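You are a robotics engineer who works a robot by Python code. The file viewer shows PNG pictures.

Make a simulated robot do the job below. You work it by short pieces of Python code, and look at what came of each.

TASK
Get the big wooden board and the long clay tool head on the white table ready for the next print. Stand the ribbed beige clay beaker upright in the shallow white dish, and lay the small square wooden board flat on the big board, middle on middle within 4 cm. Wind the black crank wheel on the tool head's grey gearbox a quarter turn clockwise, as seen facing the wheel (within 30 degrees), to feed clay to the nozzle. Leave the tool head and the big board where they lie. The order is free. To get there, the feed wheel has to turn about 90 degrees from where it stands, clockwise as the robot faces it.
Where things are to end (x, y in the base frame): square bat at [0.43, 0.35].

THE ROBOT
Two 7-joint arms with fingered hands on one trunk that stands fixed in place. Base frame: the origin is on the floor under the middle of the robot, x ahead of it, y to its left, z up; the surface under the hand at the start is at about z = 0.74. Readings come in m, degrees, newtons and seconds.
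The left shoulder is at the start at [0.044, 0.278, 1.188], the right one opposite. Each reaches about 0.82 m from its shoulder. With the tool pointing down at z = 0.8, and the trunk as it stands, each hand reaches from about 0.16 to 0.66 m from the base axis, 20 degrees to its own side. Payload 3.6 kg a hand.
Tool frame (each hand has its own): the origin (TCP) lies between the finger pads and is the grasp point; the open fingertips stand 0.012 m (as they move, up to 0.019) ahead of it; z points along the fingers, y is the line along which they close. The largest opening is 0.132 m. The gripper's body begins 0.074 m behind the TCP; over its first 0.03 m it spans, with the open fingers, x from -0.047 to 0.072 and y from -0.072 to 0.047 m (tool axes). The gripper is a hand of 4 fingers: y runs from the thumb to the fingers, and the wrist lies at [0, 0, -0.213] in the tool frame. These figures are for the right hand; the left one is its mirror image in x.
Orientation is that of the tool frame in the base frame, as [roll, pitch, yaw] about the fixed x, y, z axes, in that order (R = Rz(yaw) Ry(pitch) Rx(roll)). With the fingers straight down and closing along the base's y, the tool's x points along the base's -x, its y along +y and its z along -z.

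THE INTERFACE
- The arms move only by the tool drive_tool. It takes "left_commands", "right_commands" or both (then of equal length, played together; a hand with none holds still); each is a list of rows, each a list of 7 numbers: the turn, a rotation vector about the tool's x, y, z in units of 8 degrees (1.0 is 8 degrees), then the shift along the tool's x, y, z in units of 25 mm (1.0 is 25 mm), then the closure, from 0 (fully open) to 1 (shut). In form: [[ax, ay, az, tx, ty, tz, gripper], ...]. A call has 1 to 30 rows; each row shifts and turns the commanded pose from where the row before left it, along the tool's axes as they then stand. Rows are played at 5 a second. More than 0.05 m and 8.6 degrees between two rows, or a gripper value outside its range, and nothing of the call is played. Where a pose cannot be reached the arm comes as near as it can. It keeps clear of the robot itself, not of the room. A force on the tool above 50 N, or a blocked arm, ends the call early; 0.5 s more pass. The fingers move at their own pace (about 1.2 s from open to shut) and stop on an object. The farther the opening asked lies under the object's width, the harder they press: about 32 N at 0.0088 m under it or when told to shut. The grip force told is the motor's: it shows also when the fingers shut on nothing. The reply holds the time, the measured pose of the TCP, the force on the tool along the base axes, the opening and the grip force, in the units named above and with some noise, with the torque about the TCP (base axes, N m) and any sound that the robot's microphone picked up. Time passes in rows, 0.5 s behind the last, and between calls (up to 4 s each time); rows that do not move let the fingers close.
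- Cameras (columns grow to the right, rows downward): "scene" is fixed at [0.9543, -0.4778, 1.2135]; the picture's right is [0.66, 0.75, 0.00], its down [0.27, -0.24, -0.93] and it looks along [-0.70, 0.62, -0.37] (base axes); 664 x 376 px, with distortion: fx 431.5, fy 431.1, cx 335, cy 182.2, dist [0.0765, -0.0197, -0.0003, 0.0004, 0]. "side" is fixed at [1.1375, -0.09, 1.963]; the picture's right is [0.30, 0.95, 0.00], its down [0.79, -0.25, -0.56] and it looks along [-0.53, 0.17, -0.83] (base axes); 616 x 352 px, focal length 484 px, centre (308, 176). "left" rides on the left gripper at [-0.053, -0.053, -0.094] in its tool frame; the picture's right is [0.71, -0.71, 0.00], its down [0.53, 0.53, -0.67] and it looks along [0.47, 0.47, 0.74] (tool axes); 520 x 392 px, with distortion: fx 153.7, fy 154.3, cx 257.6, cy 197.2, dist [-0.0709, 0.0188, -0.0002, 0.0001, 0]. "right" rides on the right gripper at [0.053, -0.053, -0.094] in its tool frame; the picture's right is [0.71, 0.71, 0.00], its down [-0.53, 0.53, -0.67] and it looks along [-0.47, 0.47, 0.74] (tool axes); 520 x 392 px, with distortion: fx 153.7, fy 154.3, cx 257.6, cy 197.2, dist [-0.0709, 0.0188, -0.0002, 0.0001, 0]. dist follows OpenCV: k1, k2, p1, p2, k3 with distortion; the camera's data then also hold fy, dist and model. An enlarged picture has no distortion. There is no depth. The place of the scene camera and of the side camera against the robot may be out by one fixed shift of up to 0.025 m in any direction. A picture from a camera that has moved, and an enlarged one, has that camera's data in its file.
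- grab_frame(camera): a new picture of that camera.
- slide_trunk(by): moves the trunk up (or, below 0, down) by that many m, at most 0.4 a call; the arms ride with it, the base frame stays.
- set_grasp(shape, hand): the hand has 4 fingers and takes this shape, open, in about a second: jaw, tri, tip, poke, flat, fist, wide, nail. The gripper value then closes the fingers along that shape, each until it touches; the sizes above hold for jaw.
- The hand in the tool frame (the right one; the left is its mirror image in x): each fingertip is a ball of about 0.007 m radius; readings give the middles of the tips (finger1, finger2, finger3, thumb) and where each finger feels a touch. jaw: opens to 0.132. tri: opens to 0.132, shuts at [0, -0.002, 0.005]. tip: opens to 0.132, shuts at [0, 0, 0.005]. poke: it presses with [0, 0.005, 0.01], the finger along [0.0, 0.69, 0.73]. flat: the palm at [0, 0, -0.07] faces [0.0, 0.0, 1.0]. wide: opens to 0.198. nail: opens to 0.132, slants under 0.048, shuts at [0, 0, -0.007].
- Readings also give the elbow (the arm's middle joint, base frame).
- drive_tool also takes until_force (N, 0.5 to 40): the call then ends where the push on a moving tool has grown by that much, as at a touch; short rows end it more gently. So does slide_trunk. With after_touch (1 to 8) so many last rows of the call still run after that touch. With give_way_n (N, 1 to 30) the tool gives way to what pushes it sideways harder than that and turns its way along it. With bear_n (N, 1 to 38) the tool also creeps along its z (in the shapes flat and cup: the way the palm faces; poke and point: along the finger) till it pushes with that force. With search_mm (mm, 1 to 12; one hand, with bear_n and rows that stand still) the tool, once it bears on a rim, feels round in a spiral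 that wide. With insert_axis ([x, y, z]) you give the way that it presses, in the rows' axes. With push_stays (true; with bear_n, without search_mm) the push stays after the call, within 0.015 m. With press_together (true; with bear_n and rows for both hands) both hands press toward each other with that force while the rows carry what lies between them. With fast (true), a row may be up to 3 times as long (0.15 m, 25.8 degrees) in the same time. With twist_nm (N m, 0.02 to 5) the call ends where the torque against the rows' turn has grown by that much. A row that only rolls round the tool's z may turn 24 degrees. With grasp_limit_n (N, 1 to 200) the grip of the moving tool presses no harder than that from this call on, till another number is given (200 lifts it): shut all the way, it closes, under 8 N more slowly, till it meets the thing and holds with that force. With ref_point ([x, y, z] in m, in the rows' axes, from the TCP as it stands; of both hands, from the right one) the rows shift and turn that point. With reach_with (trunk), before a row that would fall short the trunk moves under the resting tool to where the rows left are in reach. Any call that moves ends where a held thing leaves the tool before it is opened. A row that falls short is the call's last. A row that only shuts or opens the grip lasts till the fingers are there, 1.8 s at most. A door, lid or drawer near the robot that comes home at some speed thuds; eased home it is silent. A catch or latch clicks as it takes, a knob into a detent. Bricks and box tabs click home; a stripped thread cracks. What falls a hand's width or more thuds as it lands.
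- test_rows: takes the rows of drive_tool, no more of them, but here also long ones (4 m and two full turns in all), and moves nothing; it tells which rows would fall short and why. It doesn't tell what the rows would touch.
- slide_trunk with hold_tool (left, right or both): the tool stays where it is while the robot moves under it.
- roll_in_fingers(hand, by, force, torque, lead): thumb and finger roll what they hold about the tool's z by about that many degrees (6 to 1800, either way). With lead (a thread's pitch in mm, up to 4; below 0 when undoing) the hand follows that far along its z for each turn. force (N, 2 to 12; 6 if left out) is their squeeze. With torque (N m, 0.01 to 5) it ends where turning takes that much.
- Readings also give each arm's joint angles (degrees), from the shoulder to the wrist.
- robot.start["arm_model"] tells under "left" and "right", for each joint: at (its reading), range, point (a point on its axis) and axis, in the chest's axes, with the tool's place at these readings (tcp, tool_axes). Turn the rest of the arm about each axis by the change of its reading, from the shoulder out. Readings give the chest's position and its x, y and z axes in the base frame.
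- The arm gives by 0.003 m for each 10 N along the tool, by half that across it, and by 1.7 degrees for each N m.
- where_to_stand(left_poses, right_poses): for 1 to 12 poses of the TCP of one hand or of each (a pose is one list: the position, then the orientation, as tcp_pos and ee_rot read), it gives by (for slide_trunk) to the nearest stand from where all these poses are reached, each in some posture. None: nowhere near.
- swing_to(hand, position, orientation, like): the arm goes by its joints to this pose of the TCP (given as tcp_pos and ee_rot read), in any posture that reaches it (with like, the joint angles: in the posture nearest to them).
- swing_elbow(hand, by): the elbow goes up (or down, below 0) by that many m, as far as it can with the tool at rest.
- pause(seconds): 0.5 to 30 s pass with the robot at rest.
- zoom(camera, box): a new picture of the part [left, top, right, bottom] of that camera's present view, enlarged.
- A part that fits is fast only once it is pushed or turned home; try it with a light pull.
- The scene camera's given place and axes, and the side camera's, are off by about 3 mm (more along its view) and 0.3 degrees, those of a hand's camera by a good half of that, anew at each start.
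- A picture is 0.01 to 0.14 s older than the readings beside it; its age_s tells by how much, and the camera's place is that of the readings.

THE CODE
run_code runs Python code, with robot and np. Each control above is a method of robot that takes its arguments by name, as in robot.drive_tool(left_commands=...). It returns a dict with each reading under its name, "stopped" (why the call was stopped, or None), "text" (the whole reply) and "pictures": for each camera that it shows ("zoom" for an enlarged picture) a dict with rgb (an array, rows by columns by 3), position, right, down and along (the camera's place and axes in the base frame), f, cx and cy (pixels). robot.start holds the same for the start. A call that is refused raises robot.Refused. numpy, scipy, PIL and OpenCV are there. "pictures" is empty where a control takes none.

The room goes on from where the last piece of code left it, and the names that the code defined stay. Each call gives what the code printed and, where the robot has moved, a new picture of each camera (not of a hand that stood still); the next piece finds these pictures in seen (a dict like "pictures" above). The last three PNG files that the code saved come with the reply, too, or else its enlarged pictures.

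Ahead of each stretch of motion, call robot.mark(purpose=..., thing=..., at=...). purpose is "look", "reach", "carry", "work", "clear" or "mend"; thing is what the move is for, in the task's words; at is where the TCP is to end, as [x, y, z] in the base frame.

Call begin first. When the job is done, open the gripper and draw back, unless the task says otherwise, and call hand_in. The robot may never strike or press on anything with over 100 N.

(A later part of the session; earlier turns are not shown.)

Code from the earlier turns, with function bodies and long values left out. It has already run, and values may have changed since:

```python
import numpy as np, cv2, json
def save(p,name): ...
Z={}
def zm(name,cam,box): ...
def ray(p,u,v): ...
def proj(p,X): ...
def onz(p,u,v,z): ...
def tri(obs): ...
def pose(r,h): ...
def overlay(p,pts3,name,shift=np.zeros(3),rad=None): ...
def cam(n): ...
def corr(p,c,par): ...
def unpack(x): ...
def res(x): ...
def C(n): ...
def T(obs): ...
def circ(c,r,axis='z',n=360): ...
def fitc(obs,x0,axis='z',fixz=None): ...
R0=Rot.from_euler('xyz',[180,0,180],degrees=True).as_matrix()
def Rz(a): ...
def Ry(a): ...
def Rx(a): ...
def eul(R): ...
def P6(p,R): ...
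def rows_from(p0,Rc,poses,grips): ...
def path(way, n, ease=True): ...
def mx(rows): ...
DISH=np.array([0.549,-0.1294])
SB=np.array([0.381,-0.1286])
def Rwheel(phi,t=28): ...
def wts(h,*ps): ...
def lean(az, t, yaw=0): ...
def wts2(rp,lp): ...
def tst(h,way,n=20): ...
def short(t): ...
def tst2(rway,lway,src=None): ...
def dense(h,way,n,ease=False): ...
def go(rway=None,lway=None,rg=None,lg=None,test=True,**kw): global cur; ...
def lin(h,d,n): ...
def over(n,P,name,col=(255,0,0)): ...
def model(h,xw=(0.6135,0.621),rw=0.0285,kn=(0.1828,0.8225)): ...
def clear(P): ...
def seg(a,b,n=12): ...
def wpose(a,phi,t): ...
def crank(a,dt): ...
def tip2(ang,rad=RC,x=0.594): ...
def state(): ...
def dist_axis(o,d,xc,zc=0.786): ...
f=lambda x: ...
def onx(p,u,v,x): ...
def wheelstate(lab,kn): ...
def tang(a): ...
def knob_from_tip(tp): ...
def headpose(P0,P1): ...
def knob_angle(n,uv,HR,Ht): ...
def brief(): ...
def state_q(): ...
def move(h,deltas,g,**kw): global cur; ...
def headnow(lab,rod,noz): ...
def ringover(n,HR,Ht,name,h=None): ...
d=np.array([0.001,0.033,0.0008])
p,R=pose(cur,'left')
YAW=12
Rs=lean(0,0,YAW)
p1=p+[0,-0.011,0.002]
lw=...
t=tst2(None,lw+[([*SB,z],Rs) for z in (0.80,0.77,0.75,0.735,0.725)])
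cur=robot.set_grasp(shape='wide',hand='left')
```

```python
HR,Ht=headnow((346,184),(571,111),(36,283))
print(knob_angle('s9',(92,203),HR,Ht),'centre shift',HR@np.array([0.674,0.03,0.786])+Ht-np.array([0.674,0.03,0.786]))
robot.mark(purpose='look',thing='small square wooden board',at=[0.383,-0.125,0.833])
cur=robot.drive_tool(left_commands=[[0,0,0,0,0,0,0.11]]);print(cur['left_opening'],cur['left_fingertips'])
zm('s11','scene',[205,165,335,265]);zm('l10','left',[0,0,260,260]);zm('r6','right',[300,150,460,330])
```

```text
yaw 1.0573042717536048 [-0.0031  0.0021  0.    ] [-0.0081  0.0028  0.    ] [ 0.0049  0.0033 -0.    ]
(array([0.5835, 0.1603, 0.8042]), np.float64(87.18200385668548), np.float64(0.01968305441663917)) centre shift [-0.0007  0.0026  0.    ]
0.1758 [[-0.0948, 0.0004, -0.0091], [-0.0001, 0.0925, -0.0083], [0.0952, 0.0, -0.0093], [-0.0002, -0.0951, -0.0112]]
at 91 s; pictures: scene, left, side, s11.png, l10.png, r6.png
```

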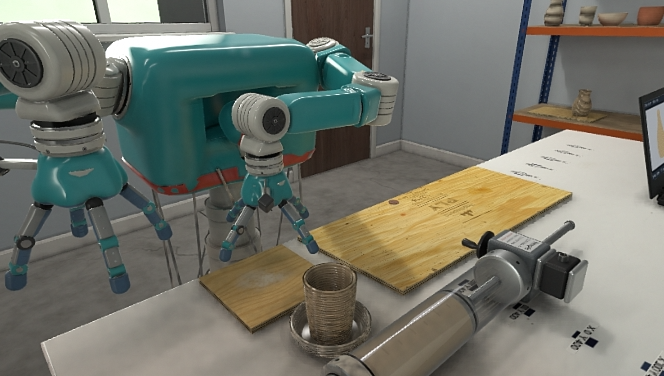

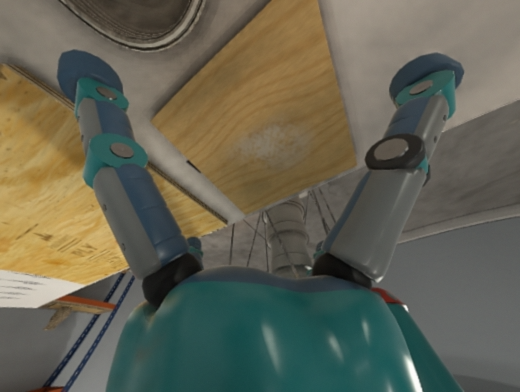

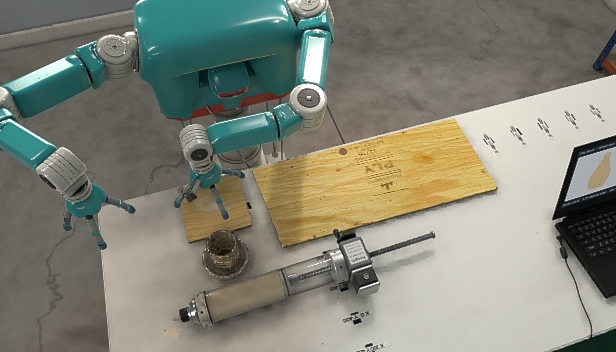

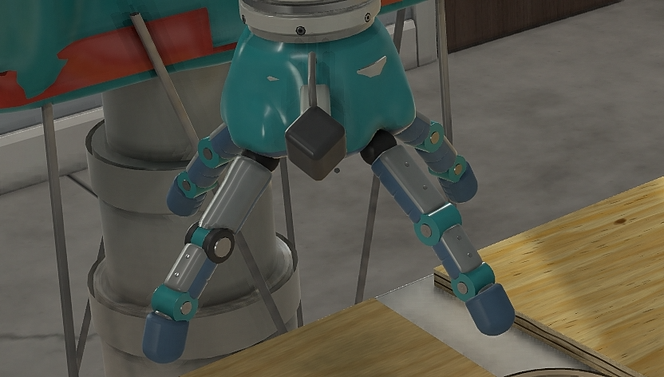

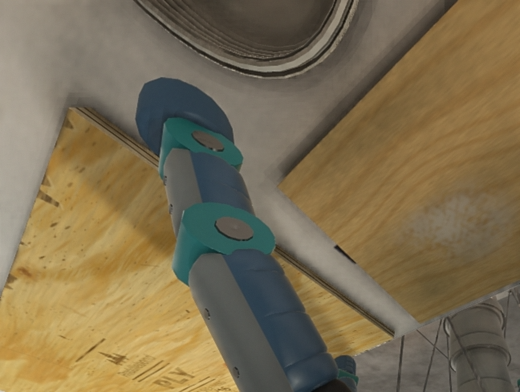

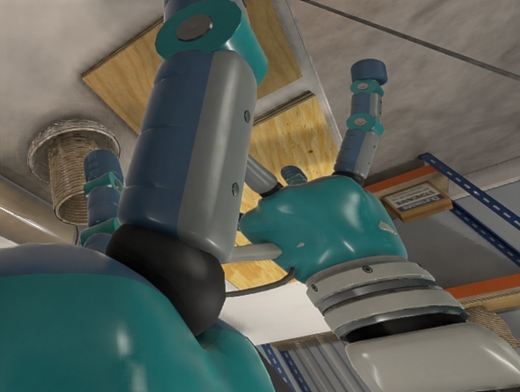

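```python
p,R=pose(cur,'left')
def inplane(n,uv,axis,off=0):
    o,d=ray(C(n),*uv);o=R.T@(o-p);d=R.T@d;return o+d*(off-o[axis])/d[axis]
for nm,axis,pts_ in [('finger1',1,[(378,150),(438,225),(473,283),(496,318)]),('thumb',0,[(258,165),(211,241),(174,305),(163,346)])]:
    P=np.array([inplane('s11',uv,axis) for uv in pts_]);print(nm,P)
    d=np.diff(P,axis=0);print(np.degrees(np.arctan2(np.abs(d[:,1-axis]),d[:,2])),np.linalg.norm(d,axis=1))
print(proj(C('s11'),np.array(cur['left_fingertips'])@R.T+p))
zm('s12','scene',[288,222,328,262]);zm('s13','scene',[208,228,248,268]);
```

```text
finger1 [[-0.0362  0.     -0.0752]
 [-0.0685  0.     -0.049 ]
 [-0.0868  0.     -0.0271]
 [-0.0988  0.     -0.0143]]
[50.9731 39.8361 43.1301] [0.0416 0.0285 0.0175]
thumb [[ 0.     -0.0355 -0.0719]
 [ 0.     -0.0646 -0.0482]
 [-0.     -0.0869 -0.0284]
 [ 0.     -0.0947 -0.0128]]
[50.8593 48.4022 26.6006] [0.0375 0.0299 0.0174]
[[489.507  325.6279]
 [457.499  191.6153]
 [184.3224 208.2512]
 [162.8228 350.1316]]
at 91 s; pictures: s12.png, s13.png
```

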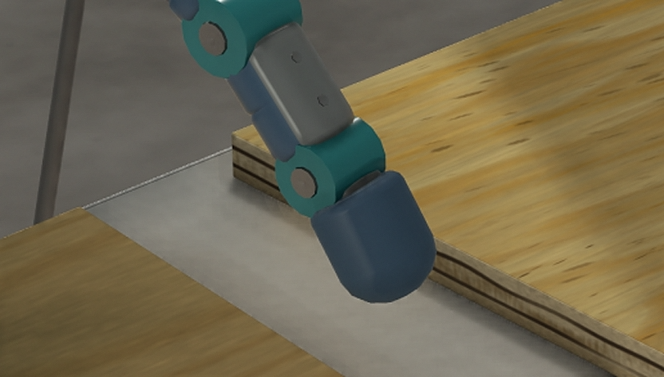

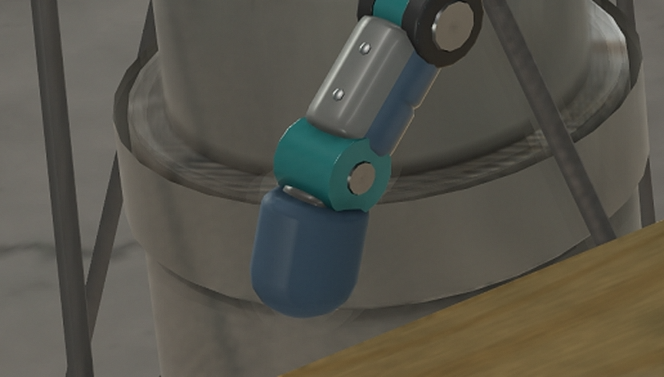

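```python
Z['l11']=robot.grab_frame(camera='left')['pictures']['left']
for nm,uv in [('C',(279,186)),('B',(417,322))]: print(nm,onz(C('l10'),*uv,0.7522))
print('A',onz(C('l11'),357,166,0.7522),'C',onz(C('l11'),152,121,0.7522),'B',onz(C('l11'),246,213,0.7522))
print('dish rim pts',[np.linalg.norm(onz(C('l10'),*uv,0.7696)[:2]-DISH) for uv in [(200,57),(272,77),(330,55)]])
zm('d4b','side',[165,160,335,290])
print([onz(C('d4b'),*uv,0.7522) for uv in [(313,175),(141,221)]])
zm('s14','scene',[275,280,385,370])
```

```text
C [ 0.4707 -0.0413  0.7522]
B [ 0.2962 -0.0385  0.7522]
A [ 0.2917 -0.2187  0.7522] C [ 0.4703 -0.0425  0.7522] B [ 0.2963 -0.0437  0.7522]
dish rim pts [np.float64(0.06001046989339592), np.float64(0.05846001429785743), np.float64(0.0604993058001244)]
[array([ 0.4699, -0.0401,  0.7522]), array([ 0.4683, -0.2179,  0.7522])]
at 91 s; pictures: d4b.png, s14.png
```

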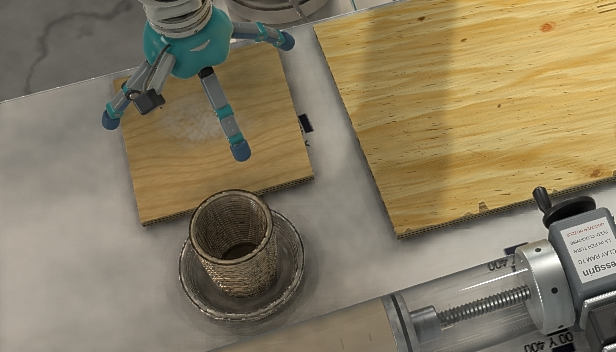

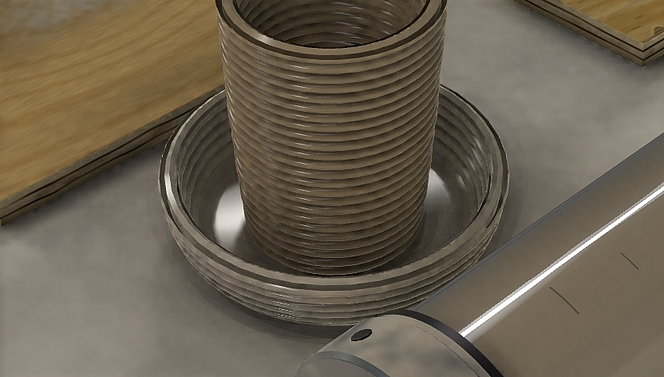

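```python
SB=np.array([0.381,-0.129])
robot.mark(purpose='reach',thing='small square wooden board',at=[0.381,-0.129,0.735])
Rs=lean(0,0,12)
lw=dense('left',[([0.380,-0.128,0.80],Rs),([0.380,-0.128,0.750],Rs)],8,ease=True)
go(None,lw,None,0.025)
print(state_q())
zm('s11','scene',[185,200,385,350]);zm('d4b','side',[165,160,335,290]);
```

```text
left max step (np.float64(0.2), np.float64(0.0127))
stopped: None
time_s: 92.6
left_tcp_pos: [0.3798, -0.1276, 0.748]
left_ee_rot: [179.7, 0.0, -168.2]
left_force: [1.1, 0.6, -0.5]
left_moment: [0.0, 0.02, 0.01]
left_opening: 0.1929
left_grip_force: 0.0
left_shape: wide
left_fingertips: [[-0.1033, 0.0002, -0.017], [-0.0003, 0.1029, -0.017], [0.104, -0.0002, -0.0172], [0.0006, -0.1045, -0.0171]]
left_joint angles: [83.8, -3.1, -75.6, 68.0, -104.8, 85.9, 8.4]
left_elbow: [0.3364, 0.1583, 0.9907]
right_tcp_pos: [0.4479, -0.3889, 0.9403]
right_ee_rot: [179.9, -2.4, -179.8]
right_force: [-0.1, 0.4, -0.8]
right_moment: [-0.02, 0.0, 0.0]
right_opening: 0.1314
right_grip_force: 0.0
right_shape: jaw
right_fingertips: [[0.0734, 0.0005, 0.0054], [0.0002, 0.0726, 0.0059], [-0.0728, 0.0004, 0.0048], [-0.0002, -0.0723, 0.0044]]
right_joint angles: [75.7, 82.0, -58.2, 102.1, 101.0, -97.7, -51.7]
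right_elbow: [0.2121, -0.5461, 1.1195]
left joints allow a turn about the tool's z of: [180.0, -160.0]
trunk travel left (down, up): [-0.336, 0.34]
chest position: [0.0147, -0.0001, 1.0587]
chest axes: [[0.9974, 0.0, -0.0714], [0.0, 1.0, 0.0], [0.0714, 0.0, 0.9974]]
[[ 0.4809 -0.1064  0.765 ]
 [ 0.3591 -0.0269  0.7655]
 [ 0.2781 -0.1492  0.7652]
 [ 0.4006 -0.2301  0.7646]]
at 93 s; pictures: scene, left, side, s11.png, d4b.png
```

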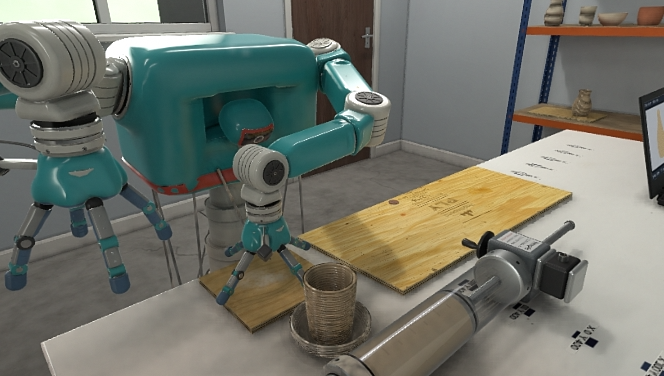

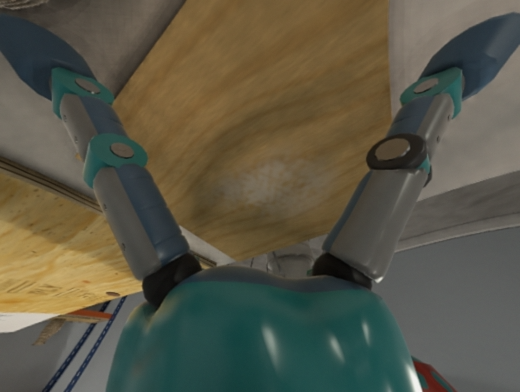

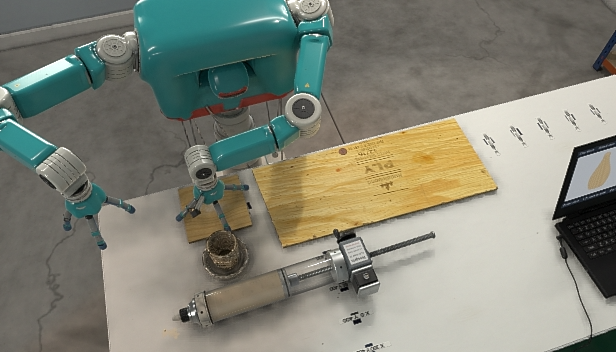

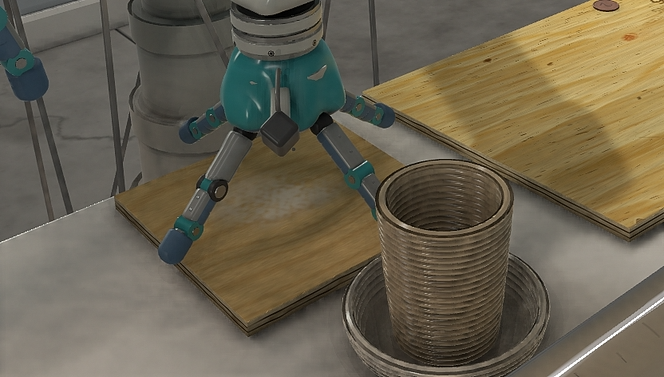

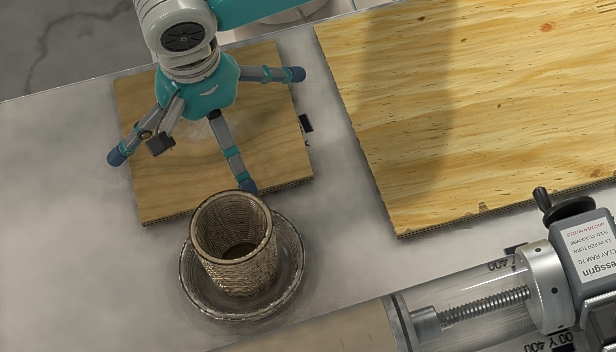

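```python
p,R=pose(cur,'left')
lw=[(np.array([np.interp(s,[0,0.5],[p[0],0.3805]),np.interp(s,[0,0.5],[p[1],-0.1288]),p[2]-0.021*s]),lean(0,0,np.interp(s,[0,0.1,0.6],[12,12,6]))) for s in np.linspace(0,1,9)[1:]]
go(None,lw,None,0.025,until_force=3)
print(state_q())
zm('s11','scene',[195,235,335,335]);zm('d4b','side',[165,160,335,290]);
```

```text
left max step (np.float64(1.5), np.float64(0.0026))
stopped: stopped in row 8 (left hand): the force on the tool changed by as much as was asked; the commanded pose now lies on the row's line, as far along as the tool got
time_s: 95.1
left_tcp_pos: [0.3801, -0.1297, 0.7301]
left_ee_rot: [-179.8, -0.3, -173.9]
left_force: [-0.2, -0.2, 2.7]
left_moment: [0.05, 0.04, -0.02]
left_opening: 0.193
left_grip_force: 0.1
left_shape: wide
left_fingertips: [[-0.1033, 0.0002, -0.017], [-0.0003, 0.1039, -0.0171], [0.104, -0.0002, -0.0172], [0.0006, -0.1045, -0.0171]]
left_touch: [[-0.0896, -0.0001, -0.0214], [0.0009, 0.0901, -0.0213], [0.0911, -0.0002, -0.0202], [-0.0009, -0.0912, -0.02]]
left_joint angles: [82.5, -4.0, -77.2, 65.7, -105.3, 83.4, 1.4]
left_elbow: [0.3268, 0.1518, 0.9836]
right_tcp_pos: [0.4477, -0.389, 0.9403]
right_ee_rot: [179.9, -2.4, -179.8]
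right_force: [-0.5, -0.9, 0.5]
right_moment: [-0.01, 0.02, 0.02]
right_opening: 0.1314
right_grip_force: 0.1
right_shape: jaw
right_fingertips: [[0.0734, 0.0005, 0.0054], [0.0002, 0.0726, 0.0059], [-0.0728, 0.0004, 0.0048], [-0.0002, -0.0723, 0.0044]]
right_joint angles: [75.7, 82.0, -58.2, 102.1, 101.0, -97.7, -51.7]
right_elbow: [0.2121, -0.5461, 1.1195]
left joints allow a turn about the tool's z of: [170.0, -150.0]
trunk travel left (down, up): [-0.337, 0.339]
chest position: [0.0145, -0.0002, 1.0587]
chest axes: [[0.9975, 0.0, -0.0712], [0.0, 1.0, 0.0001], [0.0712, -0.0001, 0.9975]]
stopped in row 8 (left hand): the force on the tool changed by as much as was asked; the commanded pose now lies on the row's line, as far along as the tool got
[[ 0.4829 -0.1185  0.7466]
 [ 0.3694 -0.0263  0.7468]
 [ 0.2768 -0.1409  0.7478]
 [ 0.3907 -0.2336  0.7476]]
at 95 s; pictures: scene, left, side, s11.png, d4b.png
```

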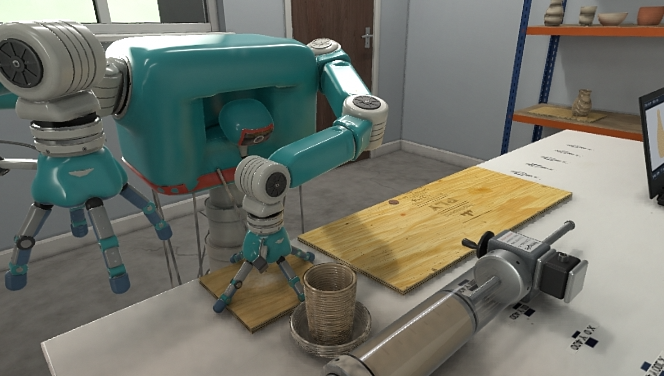

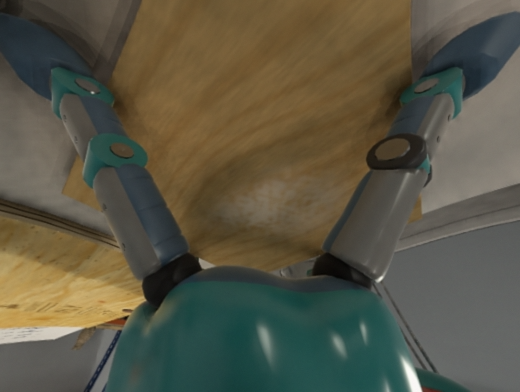

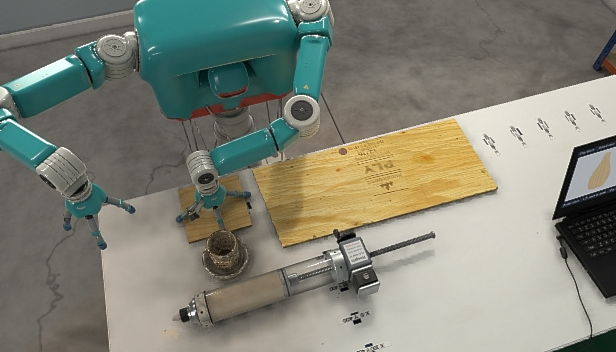

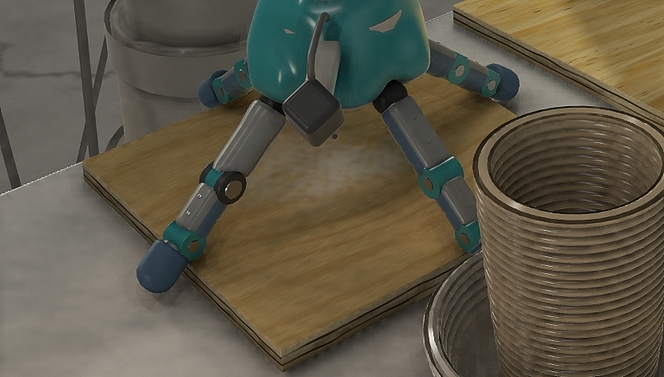

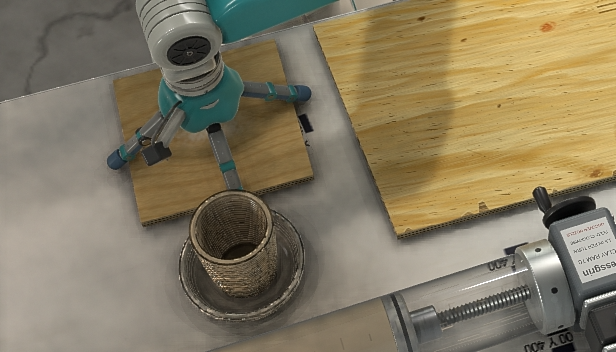

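```python
cur=robot.drive_tool(left_commands=[[0,0,0,0,0,0,g] for g in (0.06,0.09,0.12,0.15,0.18,1,1,1)],bear_n=3);print(cur['stopped']);print(cur['text'])
print(state_q())
zm('s11','scene',[195,235,335,335]);zm('d4b','side',[165,160,335,290]);
```

```text
None
time_s: 97.2
left_tcp_pos: [0.3799, -0.1302, 0.7345]
left_ee_rot: [-179.8, -0.2, -174.0]
left_force: [-0.4, 0.3, 3.5]
left_mean force: [0.34, -0.29, 4.57]
left_moment: [0.06, -0.03, -0.05]
left_opening: 0.1874
left_grip_force: 4.8
left_shape: wide
left_fingertips: [[-0.1007, 0.0003, -0.0135], [-0.0002, 0.1012, -0.0143], [0.1014, 0.0002, -0.0144], [-0.0001, -0.1009, -0.0135]]
left_touch: [[-0.0898, 0.0013, -0.0179], [0.0006, 0.0896, -0.0181], [0.0911, 0.0002, -0.0165], [-0.0005, -0.0911, -0.0173]]
left_joint angles: [82.8, -3.8, -77.0, 66.1, -105.1, 83.7, 1.6]
left_elbow: [0.331, 0.1527, 0.9872]
right_tcp_pos: [0.4477, -0.3889, 0.9404]
right_ee_rot: [179.9, -2.4, -179.8]
right_force: [-0.3, 0.6, 0.8]
right_mean force: [0.12, -0.2, -0.22]
right_moment: [-0.03, 0.02, 0.0]
right_opening: 0.1314
right_grip_force: 0.0
right_shape: jaw
right_fingertips: [[0.0734, 0.0005, 0.0054], [0.0002, 0.0726, 0.0059], [-0.0728, 0.0004, 0.0048], [-0.0002, -0.0723, 0.0044]]
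right_joint angles: [75.7, 82.0, -58.2, 102.1, 101.0, -97.7, -51.7]
right_elbow: [0.2121, -0.5461, 1.1195]
left joints allow a turn about the tool's z of: [170.0, -160.0]
trunk travel left (down, up): [-0.337, 0.339]
chest position: [0.0145, -0.0001, 1.0587]
chest axes: [[0.9975, 0.0, -0.0712], [0.0, 1.0, 0.0], [0.0712, 0.0, 0.9975]]
[[ 0.4801 -0.1193  0.7476]
 [ 0.3696 -0.0295  0.7484]
 [ 0.2791 -0.1405  0.7493]
 [ 0.3906 -0.2305  0.7484]]
at 97 s; pictures: scene, left, side, s11.png, d4b.png
```

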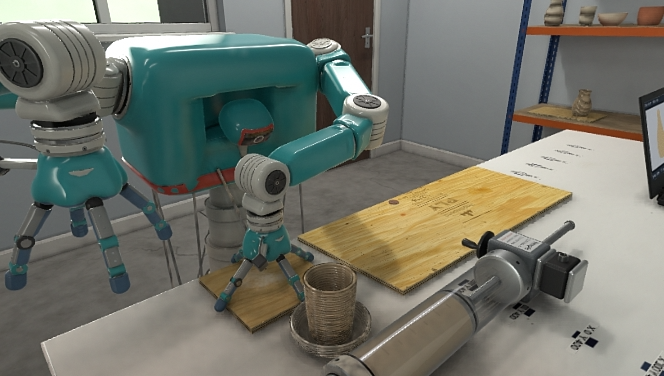

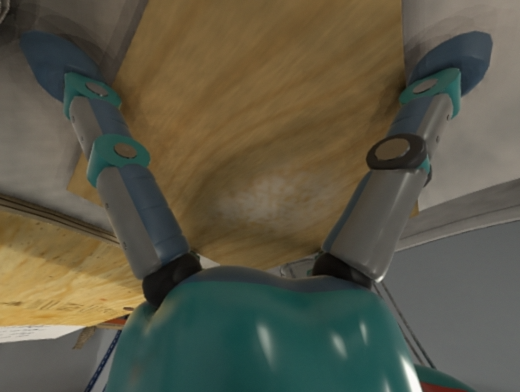

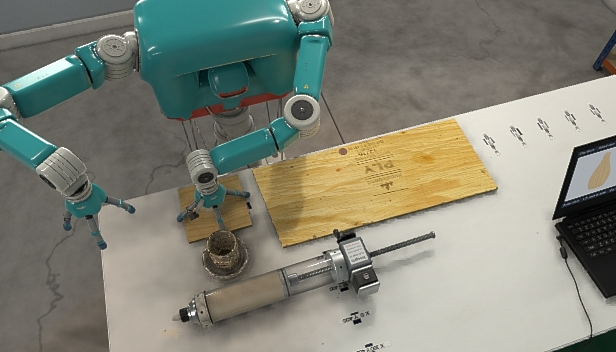

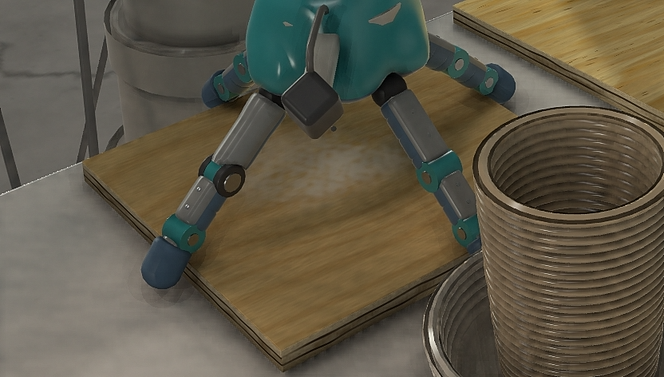

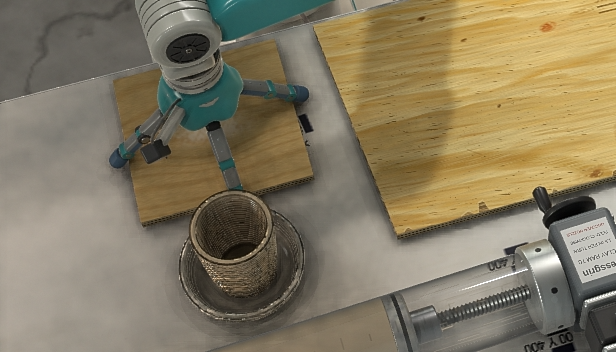

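```python
robot.mark(purpose='carry',thing='small square wooden board',at=[0.43,0.35,0.747])
lw=lin('left',[0,0,0.015],8);lw+=[lw[-1]]*3
go(None,lw,None,1.0)
print(state_q())
zm('s11','scene',[195,235,335,335]);zm('d4b','side',[165,160,335,290]);
```

```text
left max step (np.float64(0.0), np.float64(0.0019))
stopped: stopped in row 9 (left hand): the held thing left the tool; the commanded pose is now the measured one
time_s: 99.5
left_tcp_pos: [0.3819, -0.1296, 0.7474]
left_ee_rot: [-179.8, -0.3, -173.9]
left_force: [0.5, 1.2, 1.9]
left_moment: [0.03, 0.12, -0.02]
left_opening: 0.1813
left_grip_force: 5.5
left_shape: wide
left_fingertips: [[-0.0936, 0.0004, -0.0075], [0.0005, 0.0942, -0.0077], [0.0939, 0.0, -0.0077], [-0.0003, -0.0954, -0.0087]]
left_touch: [[-0.0888, -0.0006, -0.0036], [-0.0002, 0.0889, -0.0036], [0.0918, 0.0002, -0.0032], -]
left_joint angles: [84.0, -3.2, -75.9, 67.0, -104.1, 84.8, 1.9]
left_elbow: [0.3349, 0.1551, 0.996]
right_tcp_pos: [0.4477, -0.3889, 0.9404]
right_ee_rot: [179.9, -2.4, -179.8]
right_force: [0.8, -0.3, 0.2]
right_moment: [-0.01, 0.02, 0.0]
right_opening: 0.1314
right_grip_force: 0.0
right_shape: jaw
right_fingertips: [[0.0734, 0.0005, 0.0054], [0.0002, 0.0726, 0.0059], [-0.0728, 0.0004, 0.0048], [-0.0002, -0.0723, 0.0044]]
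right_joint angles: [75.7, 82.0, -58.2, 102.1, 101.0, -97.7, -51.7]
right_elbow: [0.2121, -0.5461, 1.1195]
left joints allow a turn about the tool's z of: [170.0, -170.0]
trunk travel left (down, up): [-0.337, 0.339]
chest position: [0.0146, -0.0001, 1.0587]
chest axes: [[0.9975, 0.0, -0.0712], [0.0, 1.0, 0.0], [0.0712, 0.0, 0.9975]]
stopped in row 9 (left hand): the held thing left the tool; the commanded pose is now the measured one
[[ 0.475  -0.1192  0.7544]
 [ 0.3714 -0.036   0.7548]
 [ 0.2886 -0.1395  0.7556]
 [ 0.3924 -0.2244  0.7564]]
at 99 s; pictures: scene, left, side, s11.png, d4b.png
```

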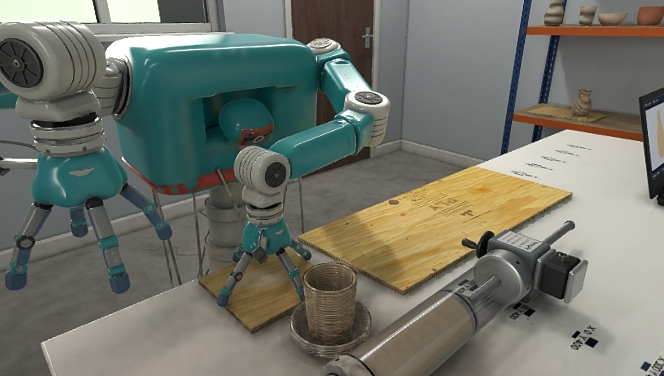

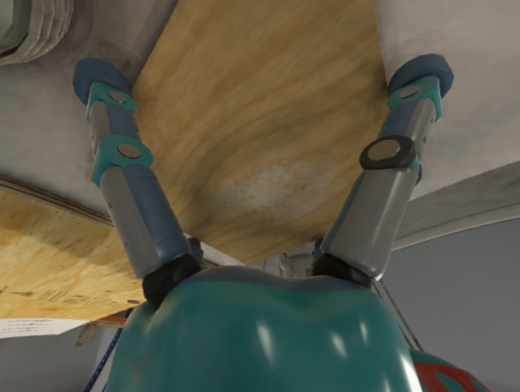

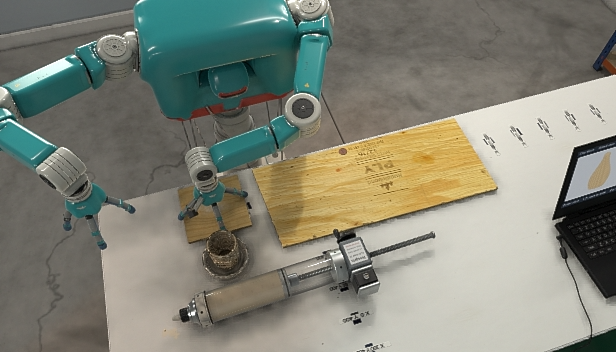

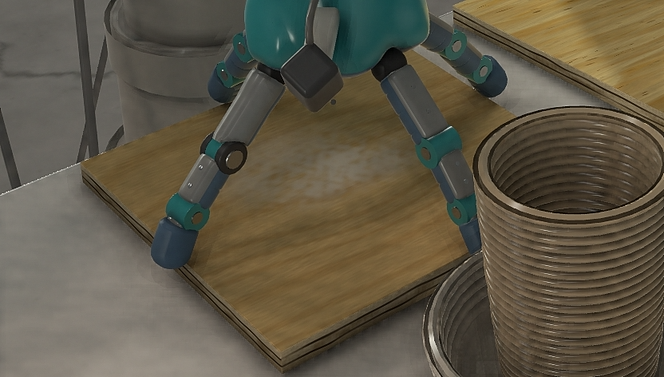

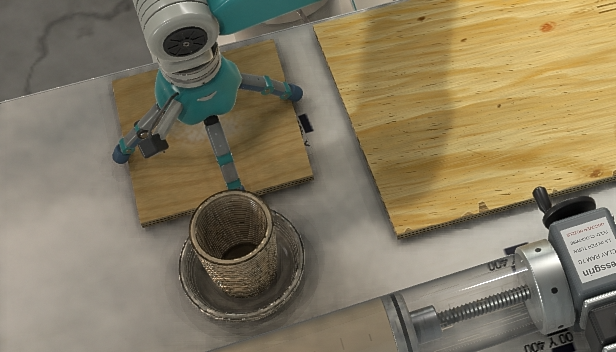

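```python
zm('s15','scene',[232,312,272,342]);zm('s16','scene',[385,277,425,302]);zm('s17','scene',[190,268,230,298])
```

```text
at 99 s; pictures: s15.png, s16.png, s17.png
```

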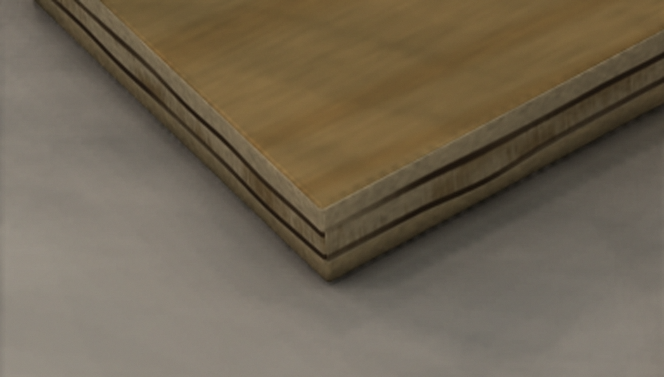

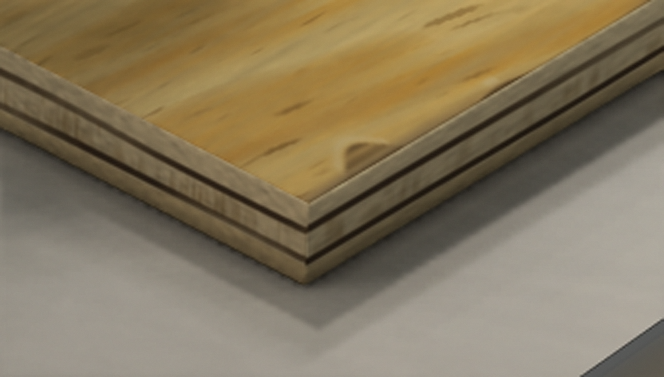

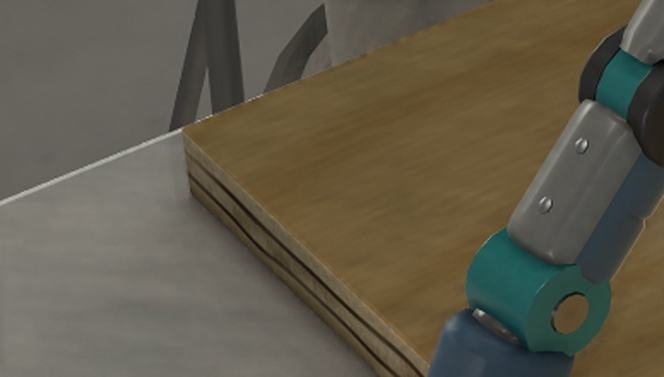

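```python
def thick(n,top,bot):
    P=onz(C(n),*top,0.752)
    zs=np.linspace(0.73,0.752,221);q=proj(C(n),np.c_[np.full(221,P[0]),np.full(221,P[1]),zs]);i=np.argmin(np.linalg.norm(q-bot,axis=1));return P,0.752-zs[i]
print(thick('s15',(324,210),(329,282)),thick('s16',(308,202),(306,285)),thick('s17',(183,129),(191,193)))
print([onz(C('d4b'),*uv,0.7522) for uv in [(112,80),(275,40),(313,175),(141,221)]])
```

```text
(array([ 0.4689, -0.218 ,  0.752 ]), np.float64(0.010600000000000054)) (array([0.5597, 0.0256, 0.752 ]), np.float64(0.011199999999999988)) (array([ 0.2907, -0.2187,  0.752 ]), np.float64(0.010800000000000032))
[array([ 0.2912, -0.219 ,  0.7522]), array([ 0.2934, -0.0394,  0.7522]), array([ 0.4699, -0.0401,  0.7522]), array([ 0.4683, -0.2179,  0.7522])]
at 99 s; pictures: none, as the robot has not moved
```

```python
TIPS=np.array([[0.035,0,0.005],[0,0.035,0.005],[-0.035,0,0.005],[0,-0.035,0.005]])
def rear(R,tips=TIPS):
    w=np.array(tips)@R.T;i=np.argsort(w[:,2])[:2];return w[i].mean(0),i
SB=np.array([0.3808,-0.129]);HW=0.0892
def twoposes(c,z,gap,Rr,Rl):
    pr=np.array([c[0],c[1]-HW-0.006-gap,z])-rear(Rr)[0];pl=np.array([c[0],c[1]+HW+0.006+gap,z])-rear(Rl)[0];return (pr,Rr),(pl,Rl)
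for tau in (30,35,40,45):
  for yr in (-45,45):
    Rr_=lean(90,tau,yr);Rl_=lean(-90,tau,-45)
    pr,pl=twoposes(SB,0.754,0.01,Rr_,Rl_)
    p,R=pose(cur,'left')
    rw=dense('right',[(pr[0]+[0,-0.03,0.06],Rr_),pr],12);lw=dense('left',[(p+[0,0,0.04],R),(pl[0]+[0,0,0.04],Rl_),pl],12)
    for c,z in [(SB,0.7465)]+[([np.interp(y,[0.02,0.3],[SB[0],0.43]),y],0.78) for y in np.linspace(-0.129,0.35,14)]+[([0.43,0.35],0.757)]:
        a,b=twoposes(c,z,-0.008,Rr_,Rl_);rw.append(a);lw.append(b)
    print(tau,yr,tst2(rw,lw))
```

```text
30 -45 ["right hand would fall short: row 26, 27, 28 (row 26: the arm would meet the robot's body; short by 0.011 m and 0.0 degrees; no clear posture reaches the last pose from here; with reach_with the robot looks for a place from which the rows are in reach)"]
30 45 ["right hand would fall short: row 26, 27, 28 (row 26: the arm would meet the robot's body; short by 0.013 m and 0.0 degrees; no clear posture reaches the last pose from here; with reach_with the robot looks for a place from which the rows are in reach)"]
35 -45 ["right hand would fall short: row 27, 28 (row 27: the arm would meet the robot's body; short by 0.032 m and 0.0 degrees; no clear posture reaches the last pose from here; with reach_with the robot looks for a place from which the rows are in reach)"]
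35 45 ["right hand would fall short: row 27, 28 (row 27: the arm would meet the robot's body; short by 0.032 m and 0.0 degrees; the last pose is in reach with the trunk moved by -0.3 m; with reach_with the robot looks for a place from which the rows are in reach)"]
40 -45 ["right hand would fall short: row 27, 28 (row 27: the arm would meet the robot's body; short by 0.017 m and 0.0 degrees; the last pose is in reach with the trunk moved by -0.25 m; with reach_with the robot looks for a place from which the rows are in reach)"]
40 45 ["right hand would fall short: row 27, 28 (row 27: the arm would meet the robot's body; short by 0.018 m and 0.0 degrees; the last pose is in reach with the trunk moved by -0.3 m; with reach_with the robot looks for a place from which the rows are in reach)"]
45 -45 ["right hand would fall short: row 27, 28 (row 27: the arm would meet the robot's body; short by 0.003 m and 0.0 degrees; the last pose is in reach with the trunk moved by -0.2 m; with reach_with the robot looks for a place from which the rows are in reach)"]
45 45 ["right hand would fall short: row 27, 28 (row 27: the arm would meet the robot's body; short by 0.005 m and 0.0 degrees; the last pose is in reach with the trunk moved by -0.15 m; with reach_with the robot looks for a place from which the rows are in reach)"]
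at 99 s; pictures: scene, side
```

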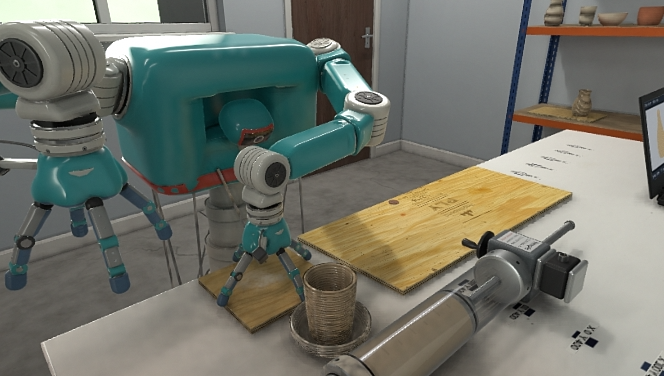

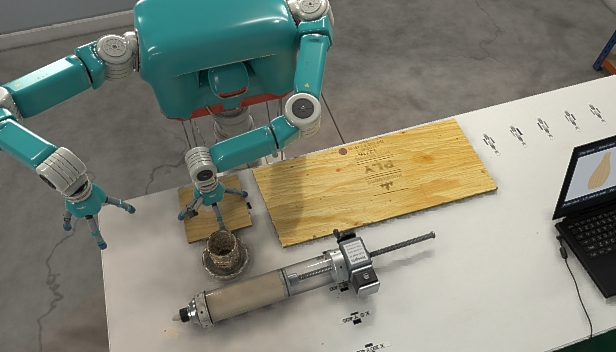

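```python
def mk(r): return np.array([[r,0,0.005],[0,r,0.005],[-r,0,0.005],[0,-r,0.005]])
RR_=0.045;RL_=0.04
def twoposes(c,z,gap,Rr,Rl):
    pr=np.array([c[0],c[1]-HW-0.006-gap,z])-rear(Rr,mk(RR_))[0];pl=np.array([c[0],c[1]+HW+0.006+gap,z])-rear(Rl,mk(RL_))[0];return (pr,Rr),(pl,Rl)
for tau in (45,48,52,56):
  for xe in (0.42,0.43,0.44):
    Rr_=lean(90,tau,-45);Rl_=lean(-90,35,-45)
    pr,pl=twoposes(SB,0.754,0.01,Rr_,Rl_)
    p,R=pose(cur,'left')
    rw=dense('right',[(pr[0]+[0,-0.03,0.06],Rr_),pr],10);lw=dense('left',[(p+[0,0,0.04],R),(pl[0]+[0,0,0.04],Rl_),pl],10)
    for c,z in [(SB,0.7465)]+[([np.interp(y,[0.02,0.3],[SB[0],xe]),y],0.778) for y in list(np.linspace(-0.129,0.25,11))+[0.28,0.31,0.33,0.35]]+[([xe,0.35],0.757),([xe,0.36],0.757),([xe,0.37],0.757)]:
        a,b=twoposes(c,z,-0.008,Rr_,Rl_);rw.append(a);lw.append(b)
    print(tau,xe,len(rw),short(tst2(rw,lw)))
```

```text
45 0.42 29 ('row 26, 27, 28, 29 ', "the arm would meet the robot's", '0.004', '0.0')
45 0.43 29 ('row 26, 27, 28, 29 ', "the arm would meet the robot's", '0.007', '0.0')
45 0.44 29 ('row 26, 27, 28, 29 ', "the arm would meet the robot's", '0.011', '0.0')
48 0.42 29 ('row 28, 29 ', "the arm would meet the robot's", '0.01', '0.0')
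48 0.43 29 ('row 27, 28, 29 ', "the arm would meet the robot's", '0.015', '0.0')
48 0.44 29 ('row 26, 27, 28, 29 ', "the arm would meet the robot's", '0.004', '0.0')
52 0.42 29 ('row 29 ', "the arm would meet the robot's", '0.012', '0.0')
52 0.43 29 ('row 28, 29 ', "the arm would meet the robot's", '0.005', '0.0')
52 0.44 29 ('row 28, 29 ', "the arm would meet the robot's", '0.01', '0.0')
56 0.42 29 ok
56 0.43 29 ('row 29 ', "the arm would meet the robot's", '0.006', '0.0')
56 0.44 29 ('row 29 ', "the arm would meet the robot's", '0.011', '0.0')
at 99 s; pictures: scene, side
```

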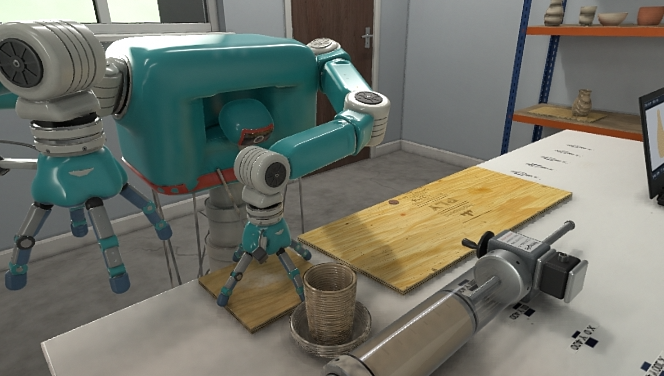

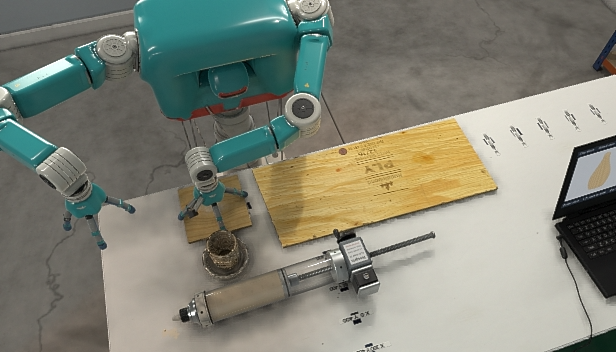

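```python
RR_=RL_=0.045;GR=0.424;GL=0.616
Rr_=lean(90,52,-45);Rl_=lean(-90,42,-45)
pr,pl=twoposes(SB,0.756,0.009,Rr_,Rl_);print(pr[0],pl[0])
p,R=pose(cur,'left')
N=16
rw=dense('right',[(pr[0]+[0.01,-0.035,0.045],lean(90,47,-42)),pr],N,ease=True)
lw=dense('left',[(p+[0,0.002,0.028],R),([0.381,-0.075,0.812],lean(-90,25,-28)),(pl[0]+[0,0,0.022],lean(-90,40,-43)),pl],N,ease=True)
lg=np.interp(np.arange(N),[0,2,9],[0.09,0.12,GL]);rg=np.interp(np.arange(N),[0,8],[0.05,GR])
def tipr(g,full):
    r=0.007+full*(1-g)/2;z=np.interp(r,[0.073,0.0845,0.095,0.104],[0.005,0,-0.009,-0.017]);t=mk(r);t[:,2]=z;return t
for (q,Q),g,(q2,Q2),g2 in zip(lw,lg,rw,rg):
    w=tipr(g,0.198)@Q.T+q;w2=tipr(g2,0.132)@Q2.T+q2
    i=np.argmin(w[:,2]);j=np.argmin(w2[:,2]);print(q,'low tip',w[i],'maxx',round(w[:,0].max(),3),'| R low',w2[j],'gap',round(np.min(np.linalg.norm(w[:,None]-w2[None],axis=2)),3))
print(tst2(rw,lw))
```

```text
[ 0.3808 -0.2175  0.7842] [ 0.3808 -0.0451  0.781 ]
[ 0.3819 -0.1294  0.7523] low tip [ 0.4785 -0.119   0.7626] maxx 0.478 | R low [ 0.5162 -0.3881  0.9319] gap 0.203
[ 0.3819 -0.1287  0.7661] low tip [ 0.477  -0.1185  0.7752] maxx 0.477 | R low [ 0.4398 -0.4488  0.9298] gap 0.195
[ 0.3819 -0.1242  0.7844] low tip [ 0.3738 -0.0303  0.791 ] maxx 0.476 | R low [ 0.4315 -0.4372  0.9232] gap 0.183
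[ 0.3817 -0.117   0.7941] low tip [ 0.3809 -0.0299  0.7904] maxx 0.469 | R low [ 0.4222 -0.4228  0.9146] gap 0.183
[ 0.3816 -0.11    0.8001] low tip [ 0.3876 -0.031   0.7883] maxx 0.461 | R low [ 0.4134 -0.4068  0.9049] gap 0.184
[ 0.3815 -0.1032  0.8044] low tip [ 0.3932 -0.0332  0.7864] maxx 0.454 | R low [ 0.4052 -0.3898  0.8943] gap 0.184
[ 0.3813 -0.0964  0.8076] low tip [ 0.3976 -0.0354  0.7873] maxx 0.445 | R low [ 0.3977 -0.3718  0.8829] gap 0.18
[ 0.3812 -0.0894  0.8099] low tip [ 0.4005 -0.0377  0.7884] maxx 0.437 | R low [ 0.3909 -0.3532  0.8705] gap 0.175
[ 0.3811 -0.0821  0.8115] low tip [ 0.4021 -0.0396  0.7895] maxx 0.429 | R low [ 0.3848 -0.334   0.8573] gap 0.17
[ 0.381  -0.0743  0.812 ] low tip [ 0.4024 -0.0406  0.7905] maxx 0.421 | R low [ 0.3774 -0.3163  0.8418] gap 0.166
[ 0.3809 -0.065   0.8113] low tip [ 0.4052 -0.0345  0.7883] maxx 0.419 | R low [ 0.3702 -0.298   0.8253] gap 0.157
[ 0.3809 -0.0555  0.8096] low tip [ 0.4077 -0.0282  0.7855] maxx 0.417 | R low [ 0.3633 -0.2792  0.8081] gap 0.149
[ 0.3808 -0.0475  0.8065] low tip [ 0.4101 -0.0234  0.7817] maxx 0.415 | R low [ 0.3571 -0.2608  0.79  ] gap 0.142
[ 0.3808 -0.0451  0.7984] low tip [ 0.4119 -0.0238  0.7734] maxx 0.413 | R low [ 0.3527 -0.2462  0.7724] gap 0.133
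[ 0.3808 -0.0451  0.7856] low tip [ 0.4125 -0.0246  0.7606] maxx 0.413 | R low [ 0.3499 -0.2366  0.7602] gap 0.125
[ 0.3808 -0.0451  0.781 ] low tip [ 0.349  -0.0248  0.756 ] maxx 0.413 | R low [ 0.4126 -0.2332  0.756 ] gap 0.122
['every row is in reach']
at 99 s; pictures: scene, side
```

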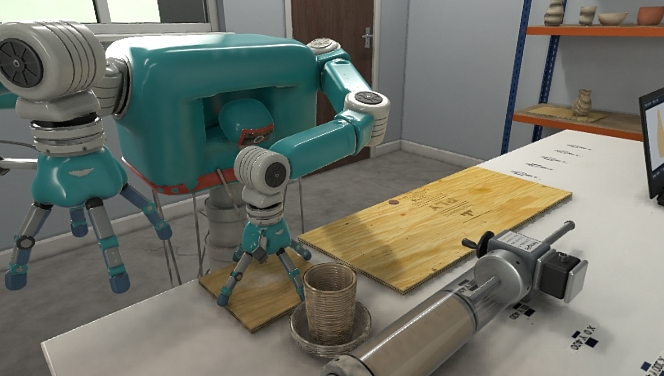

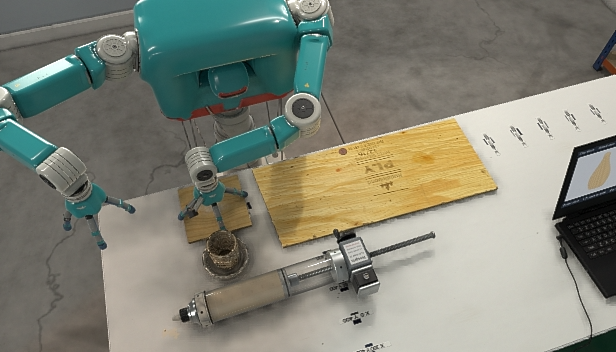

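```python
robot.mark(purpose='mend',thing='small square wooden board',at=[float(v) for v in pl[0]])
go(rw+[rw[-1]],lw+[lw[-1]],list(rg)+[GR],list(lg)+[GL],test=False)
def both():
    o={}
    for h in ('right','left'):
        p,R=pose(cur,h);w=np.array(cur[h+'_fingertips'])@R.T+p;i=np.argsort(w[:,2])[:2];i=i[np.argsort(w[i,0])];o[h]=w[i]
        t=cur.get(h+'_touch');tt=[None if a is None else np.round(R@np.array(a)+p,4).tolist() for a in t] if t else None
        print(h,'tcp',p,'rear tips',w[i].round(4).tolist(),'F',cur[h+'_force'],cur.get(h+'_mean force'),'touch',tt)
    return o
o=both()
zm('s11','scene',[165,200,385,350]);zm('d4b','side',[145,150,335,290]);
```

```text
right max step (np.float64(6.5), np.float64(0.0247))
left max step (np.float64(6.0), np.float64(0.0188))
stopped: None
time_s: 103.2
left_tcp_pos: [0.3805, -0.0456, 0.7805]
left_ee_rot: [-147.4, 28.1, 143.7]
left_force: [-0.1, 0.8, -0.5]
left_moment: [-0.01, 0.01, -0.01]
left_opening: 0.0752
left_grip_force: 0.0
left_shape: wide
left_fingertips: [[-0.0439, -0.0005, 0.005], [-0.0001, 0.0458, 0.0048], [0.0432, 0.0003, 0.0043], [-0.0004, -0.0443, 0.0066]]
left_joint angles: [62.4, 34.1, -68.1, 109.5, -108.6, 50.7, -52.7]
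left_elbow: [0.3226, 0.3774, 0.9392]
right_tcp_pos: [0.38, -0.2172, 0.7836]
right_ee_rot: [137.6, -33.9, 148.4]
right_force: [0.0, -0.3, 0.3]
right_moment: [0.04, -0.01, -0.01]
right_opening: 0.0761
right_grip_force: 0.0
right_shape: jaw
right_fingertips: [[0.0439, -0.0003, 0.0048], [0.0003, 0.0437, 0.0062], [-0.0447, 0.0, 0.005], [-0.0004, -0.0447, 0.0062]]
right_joint angles: [42.4, 77.7, -59.9, 114.1, 127.0, -41.9, -29.6]
right_elbow: [0.1749, -0.5651, 1.0149]
left joints allow a turn about the tool's z of: [200.0, -250.0]
right joints allow a turn about the tool's z of: [230.0, -150.0]
trunk travel left (down, up): [-0.337, 0.339]
chest position: [0.0166, -0.0003, 1.0583]
chest axes: [[0.9974, 0.0, -0.0723], [0.0, 1.0, 0.0], [0.0723, 0.0, 0.9974]]
right tcp [ 0.38   -0.2172  0.7836] rear tips [[0.3487, -0.2318, 0.7546], [0.4116, -0.2327, 0.7556]] F [0.0, -0.3, 0.3] None touch None
left tcp [ 0.3805 -0.0456  0.7805] rear tips [[0.35, -0.0258, 0.7568], [0.4128, -0.0246, 0.7552]] F [-0.1, 0.8, -0.5] None touch None
at 103 s; pictures: scene, right, left, side, s11.png, d4b.png
```

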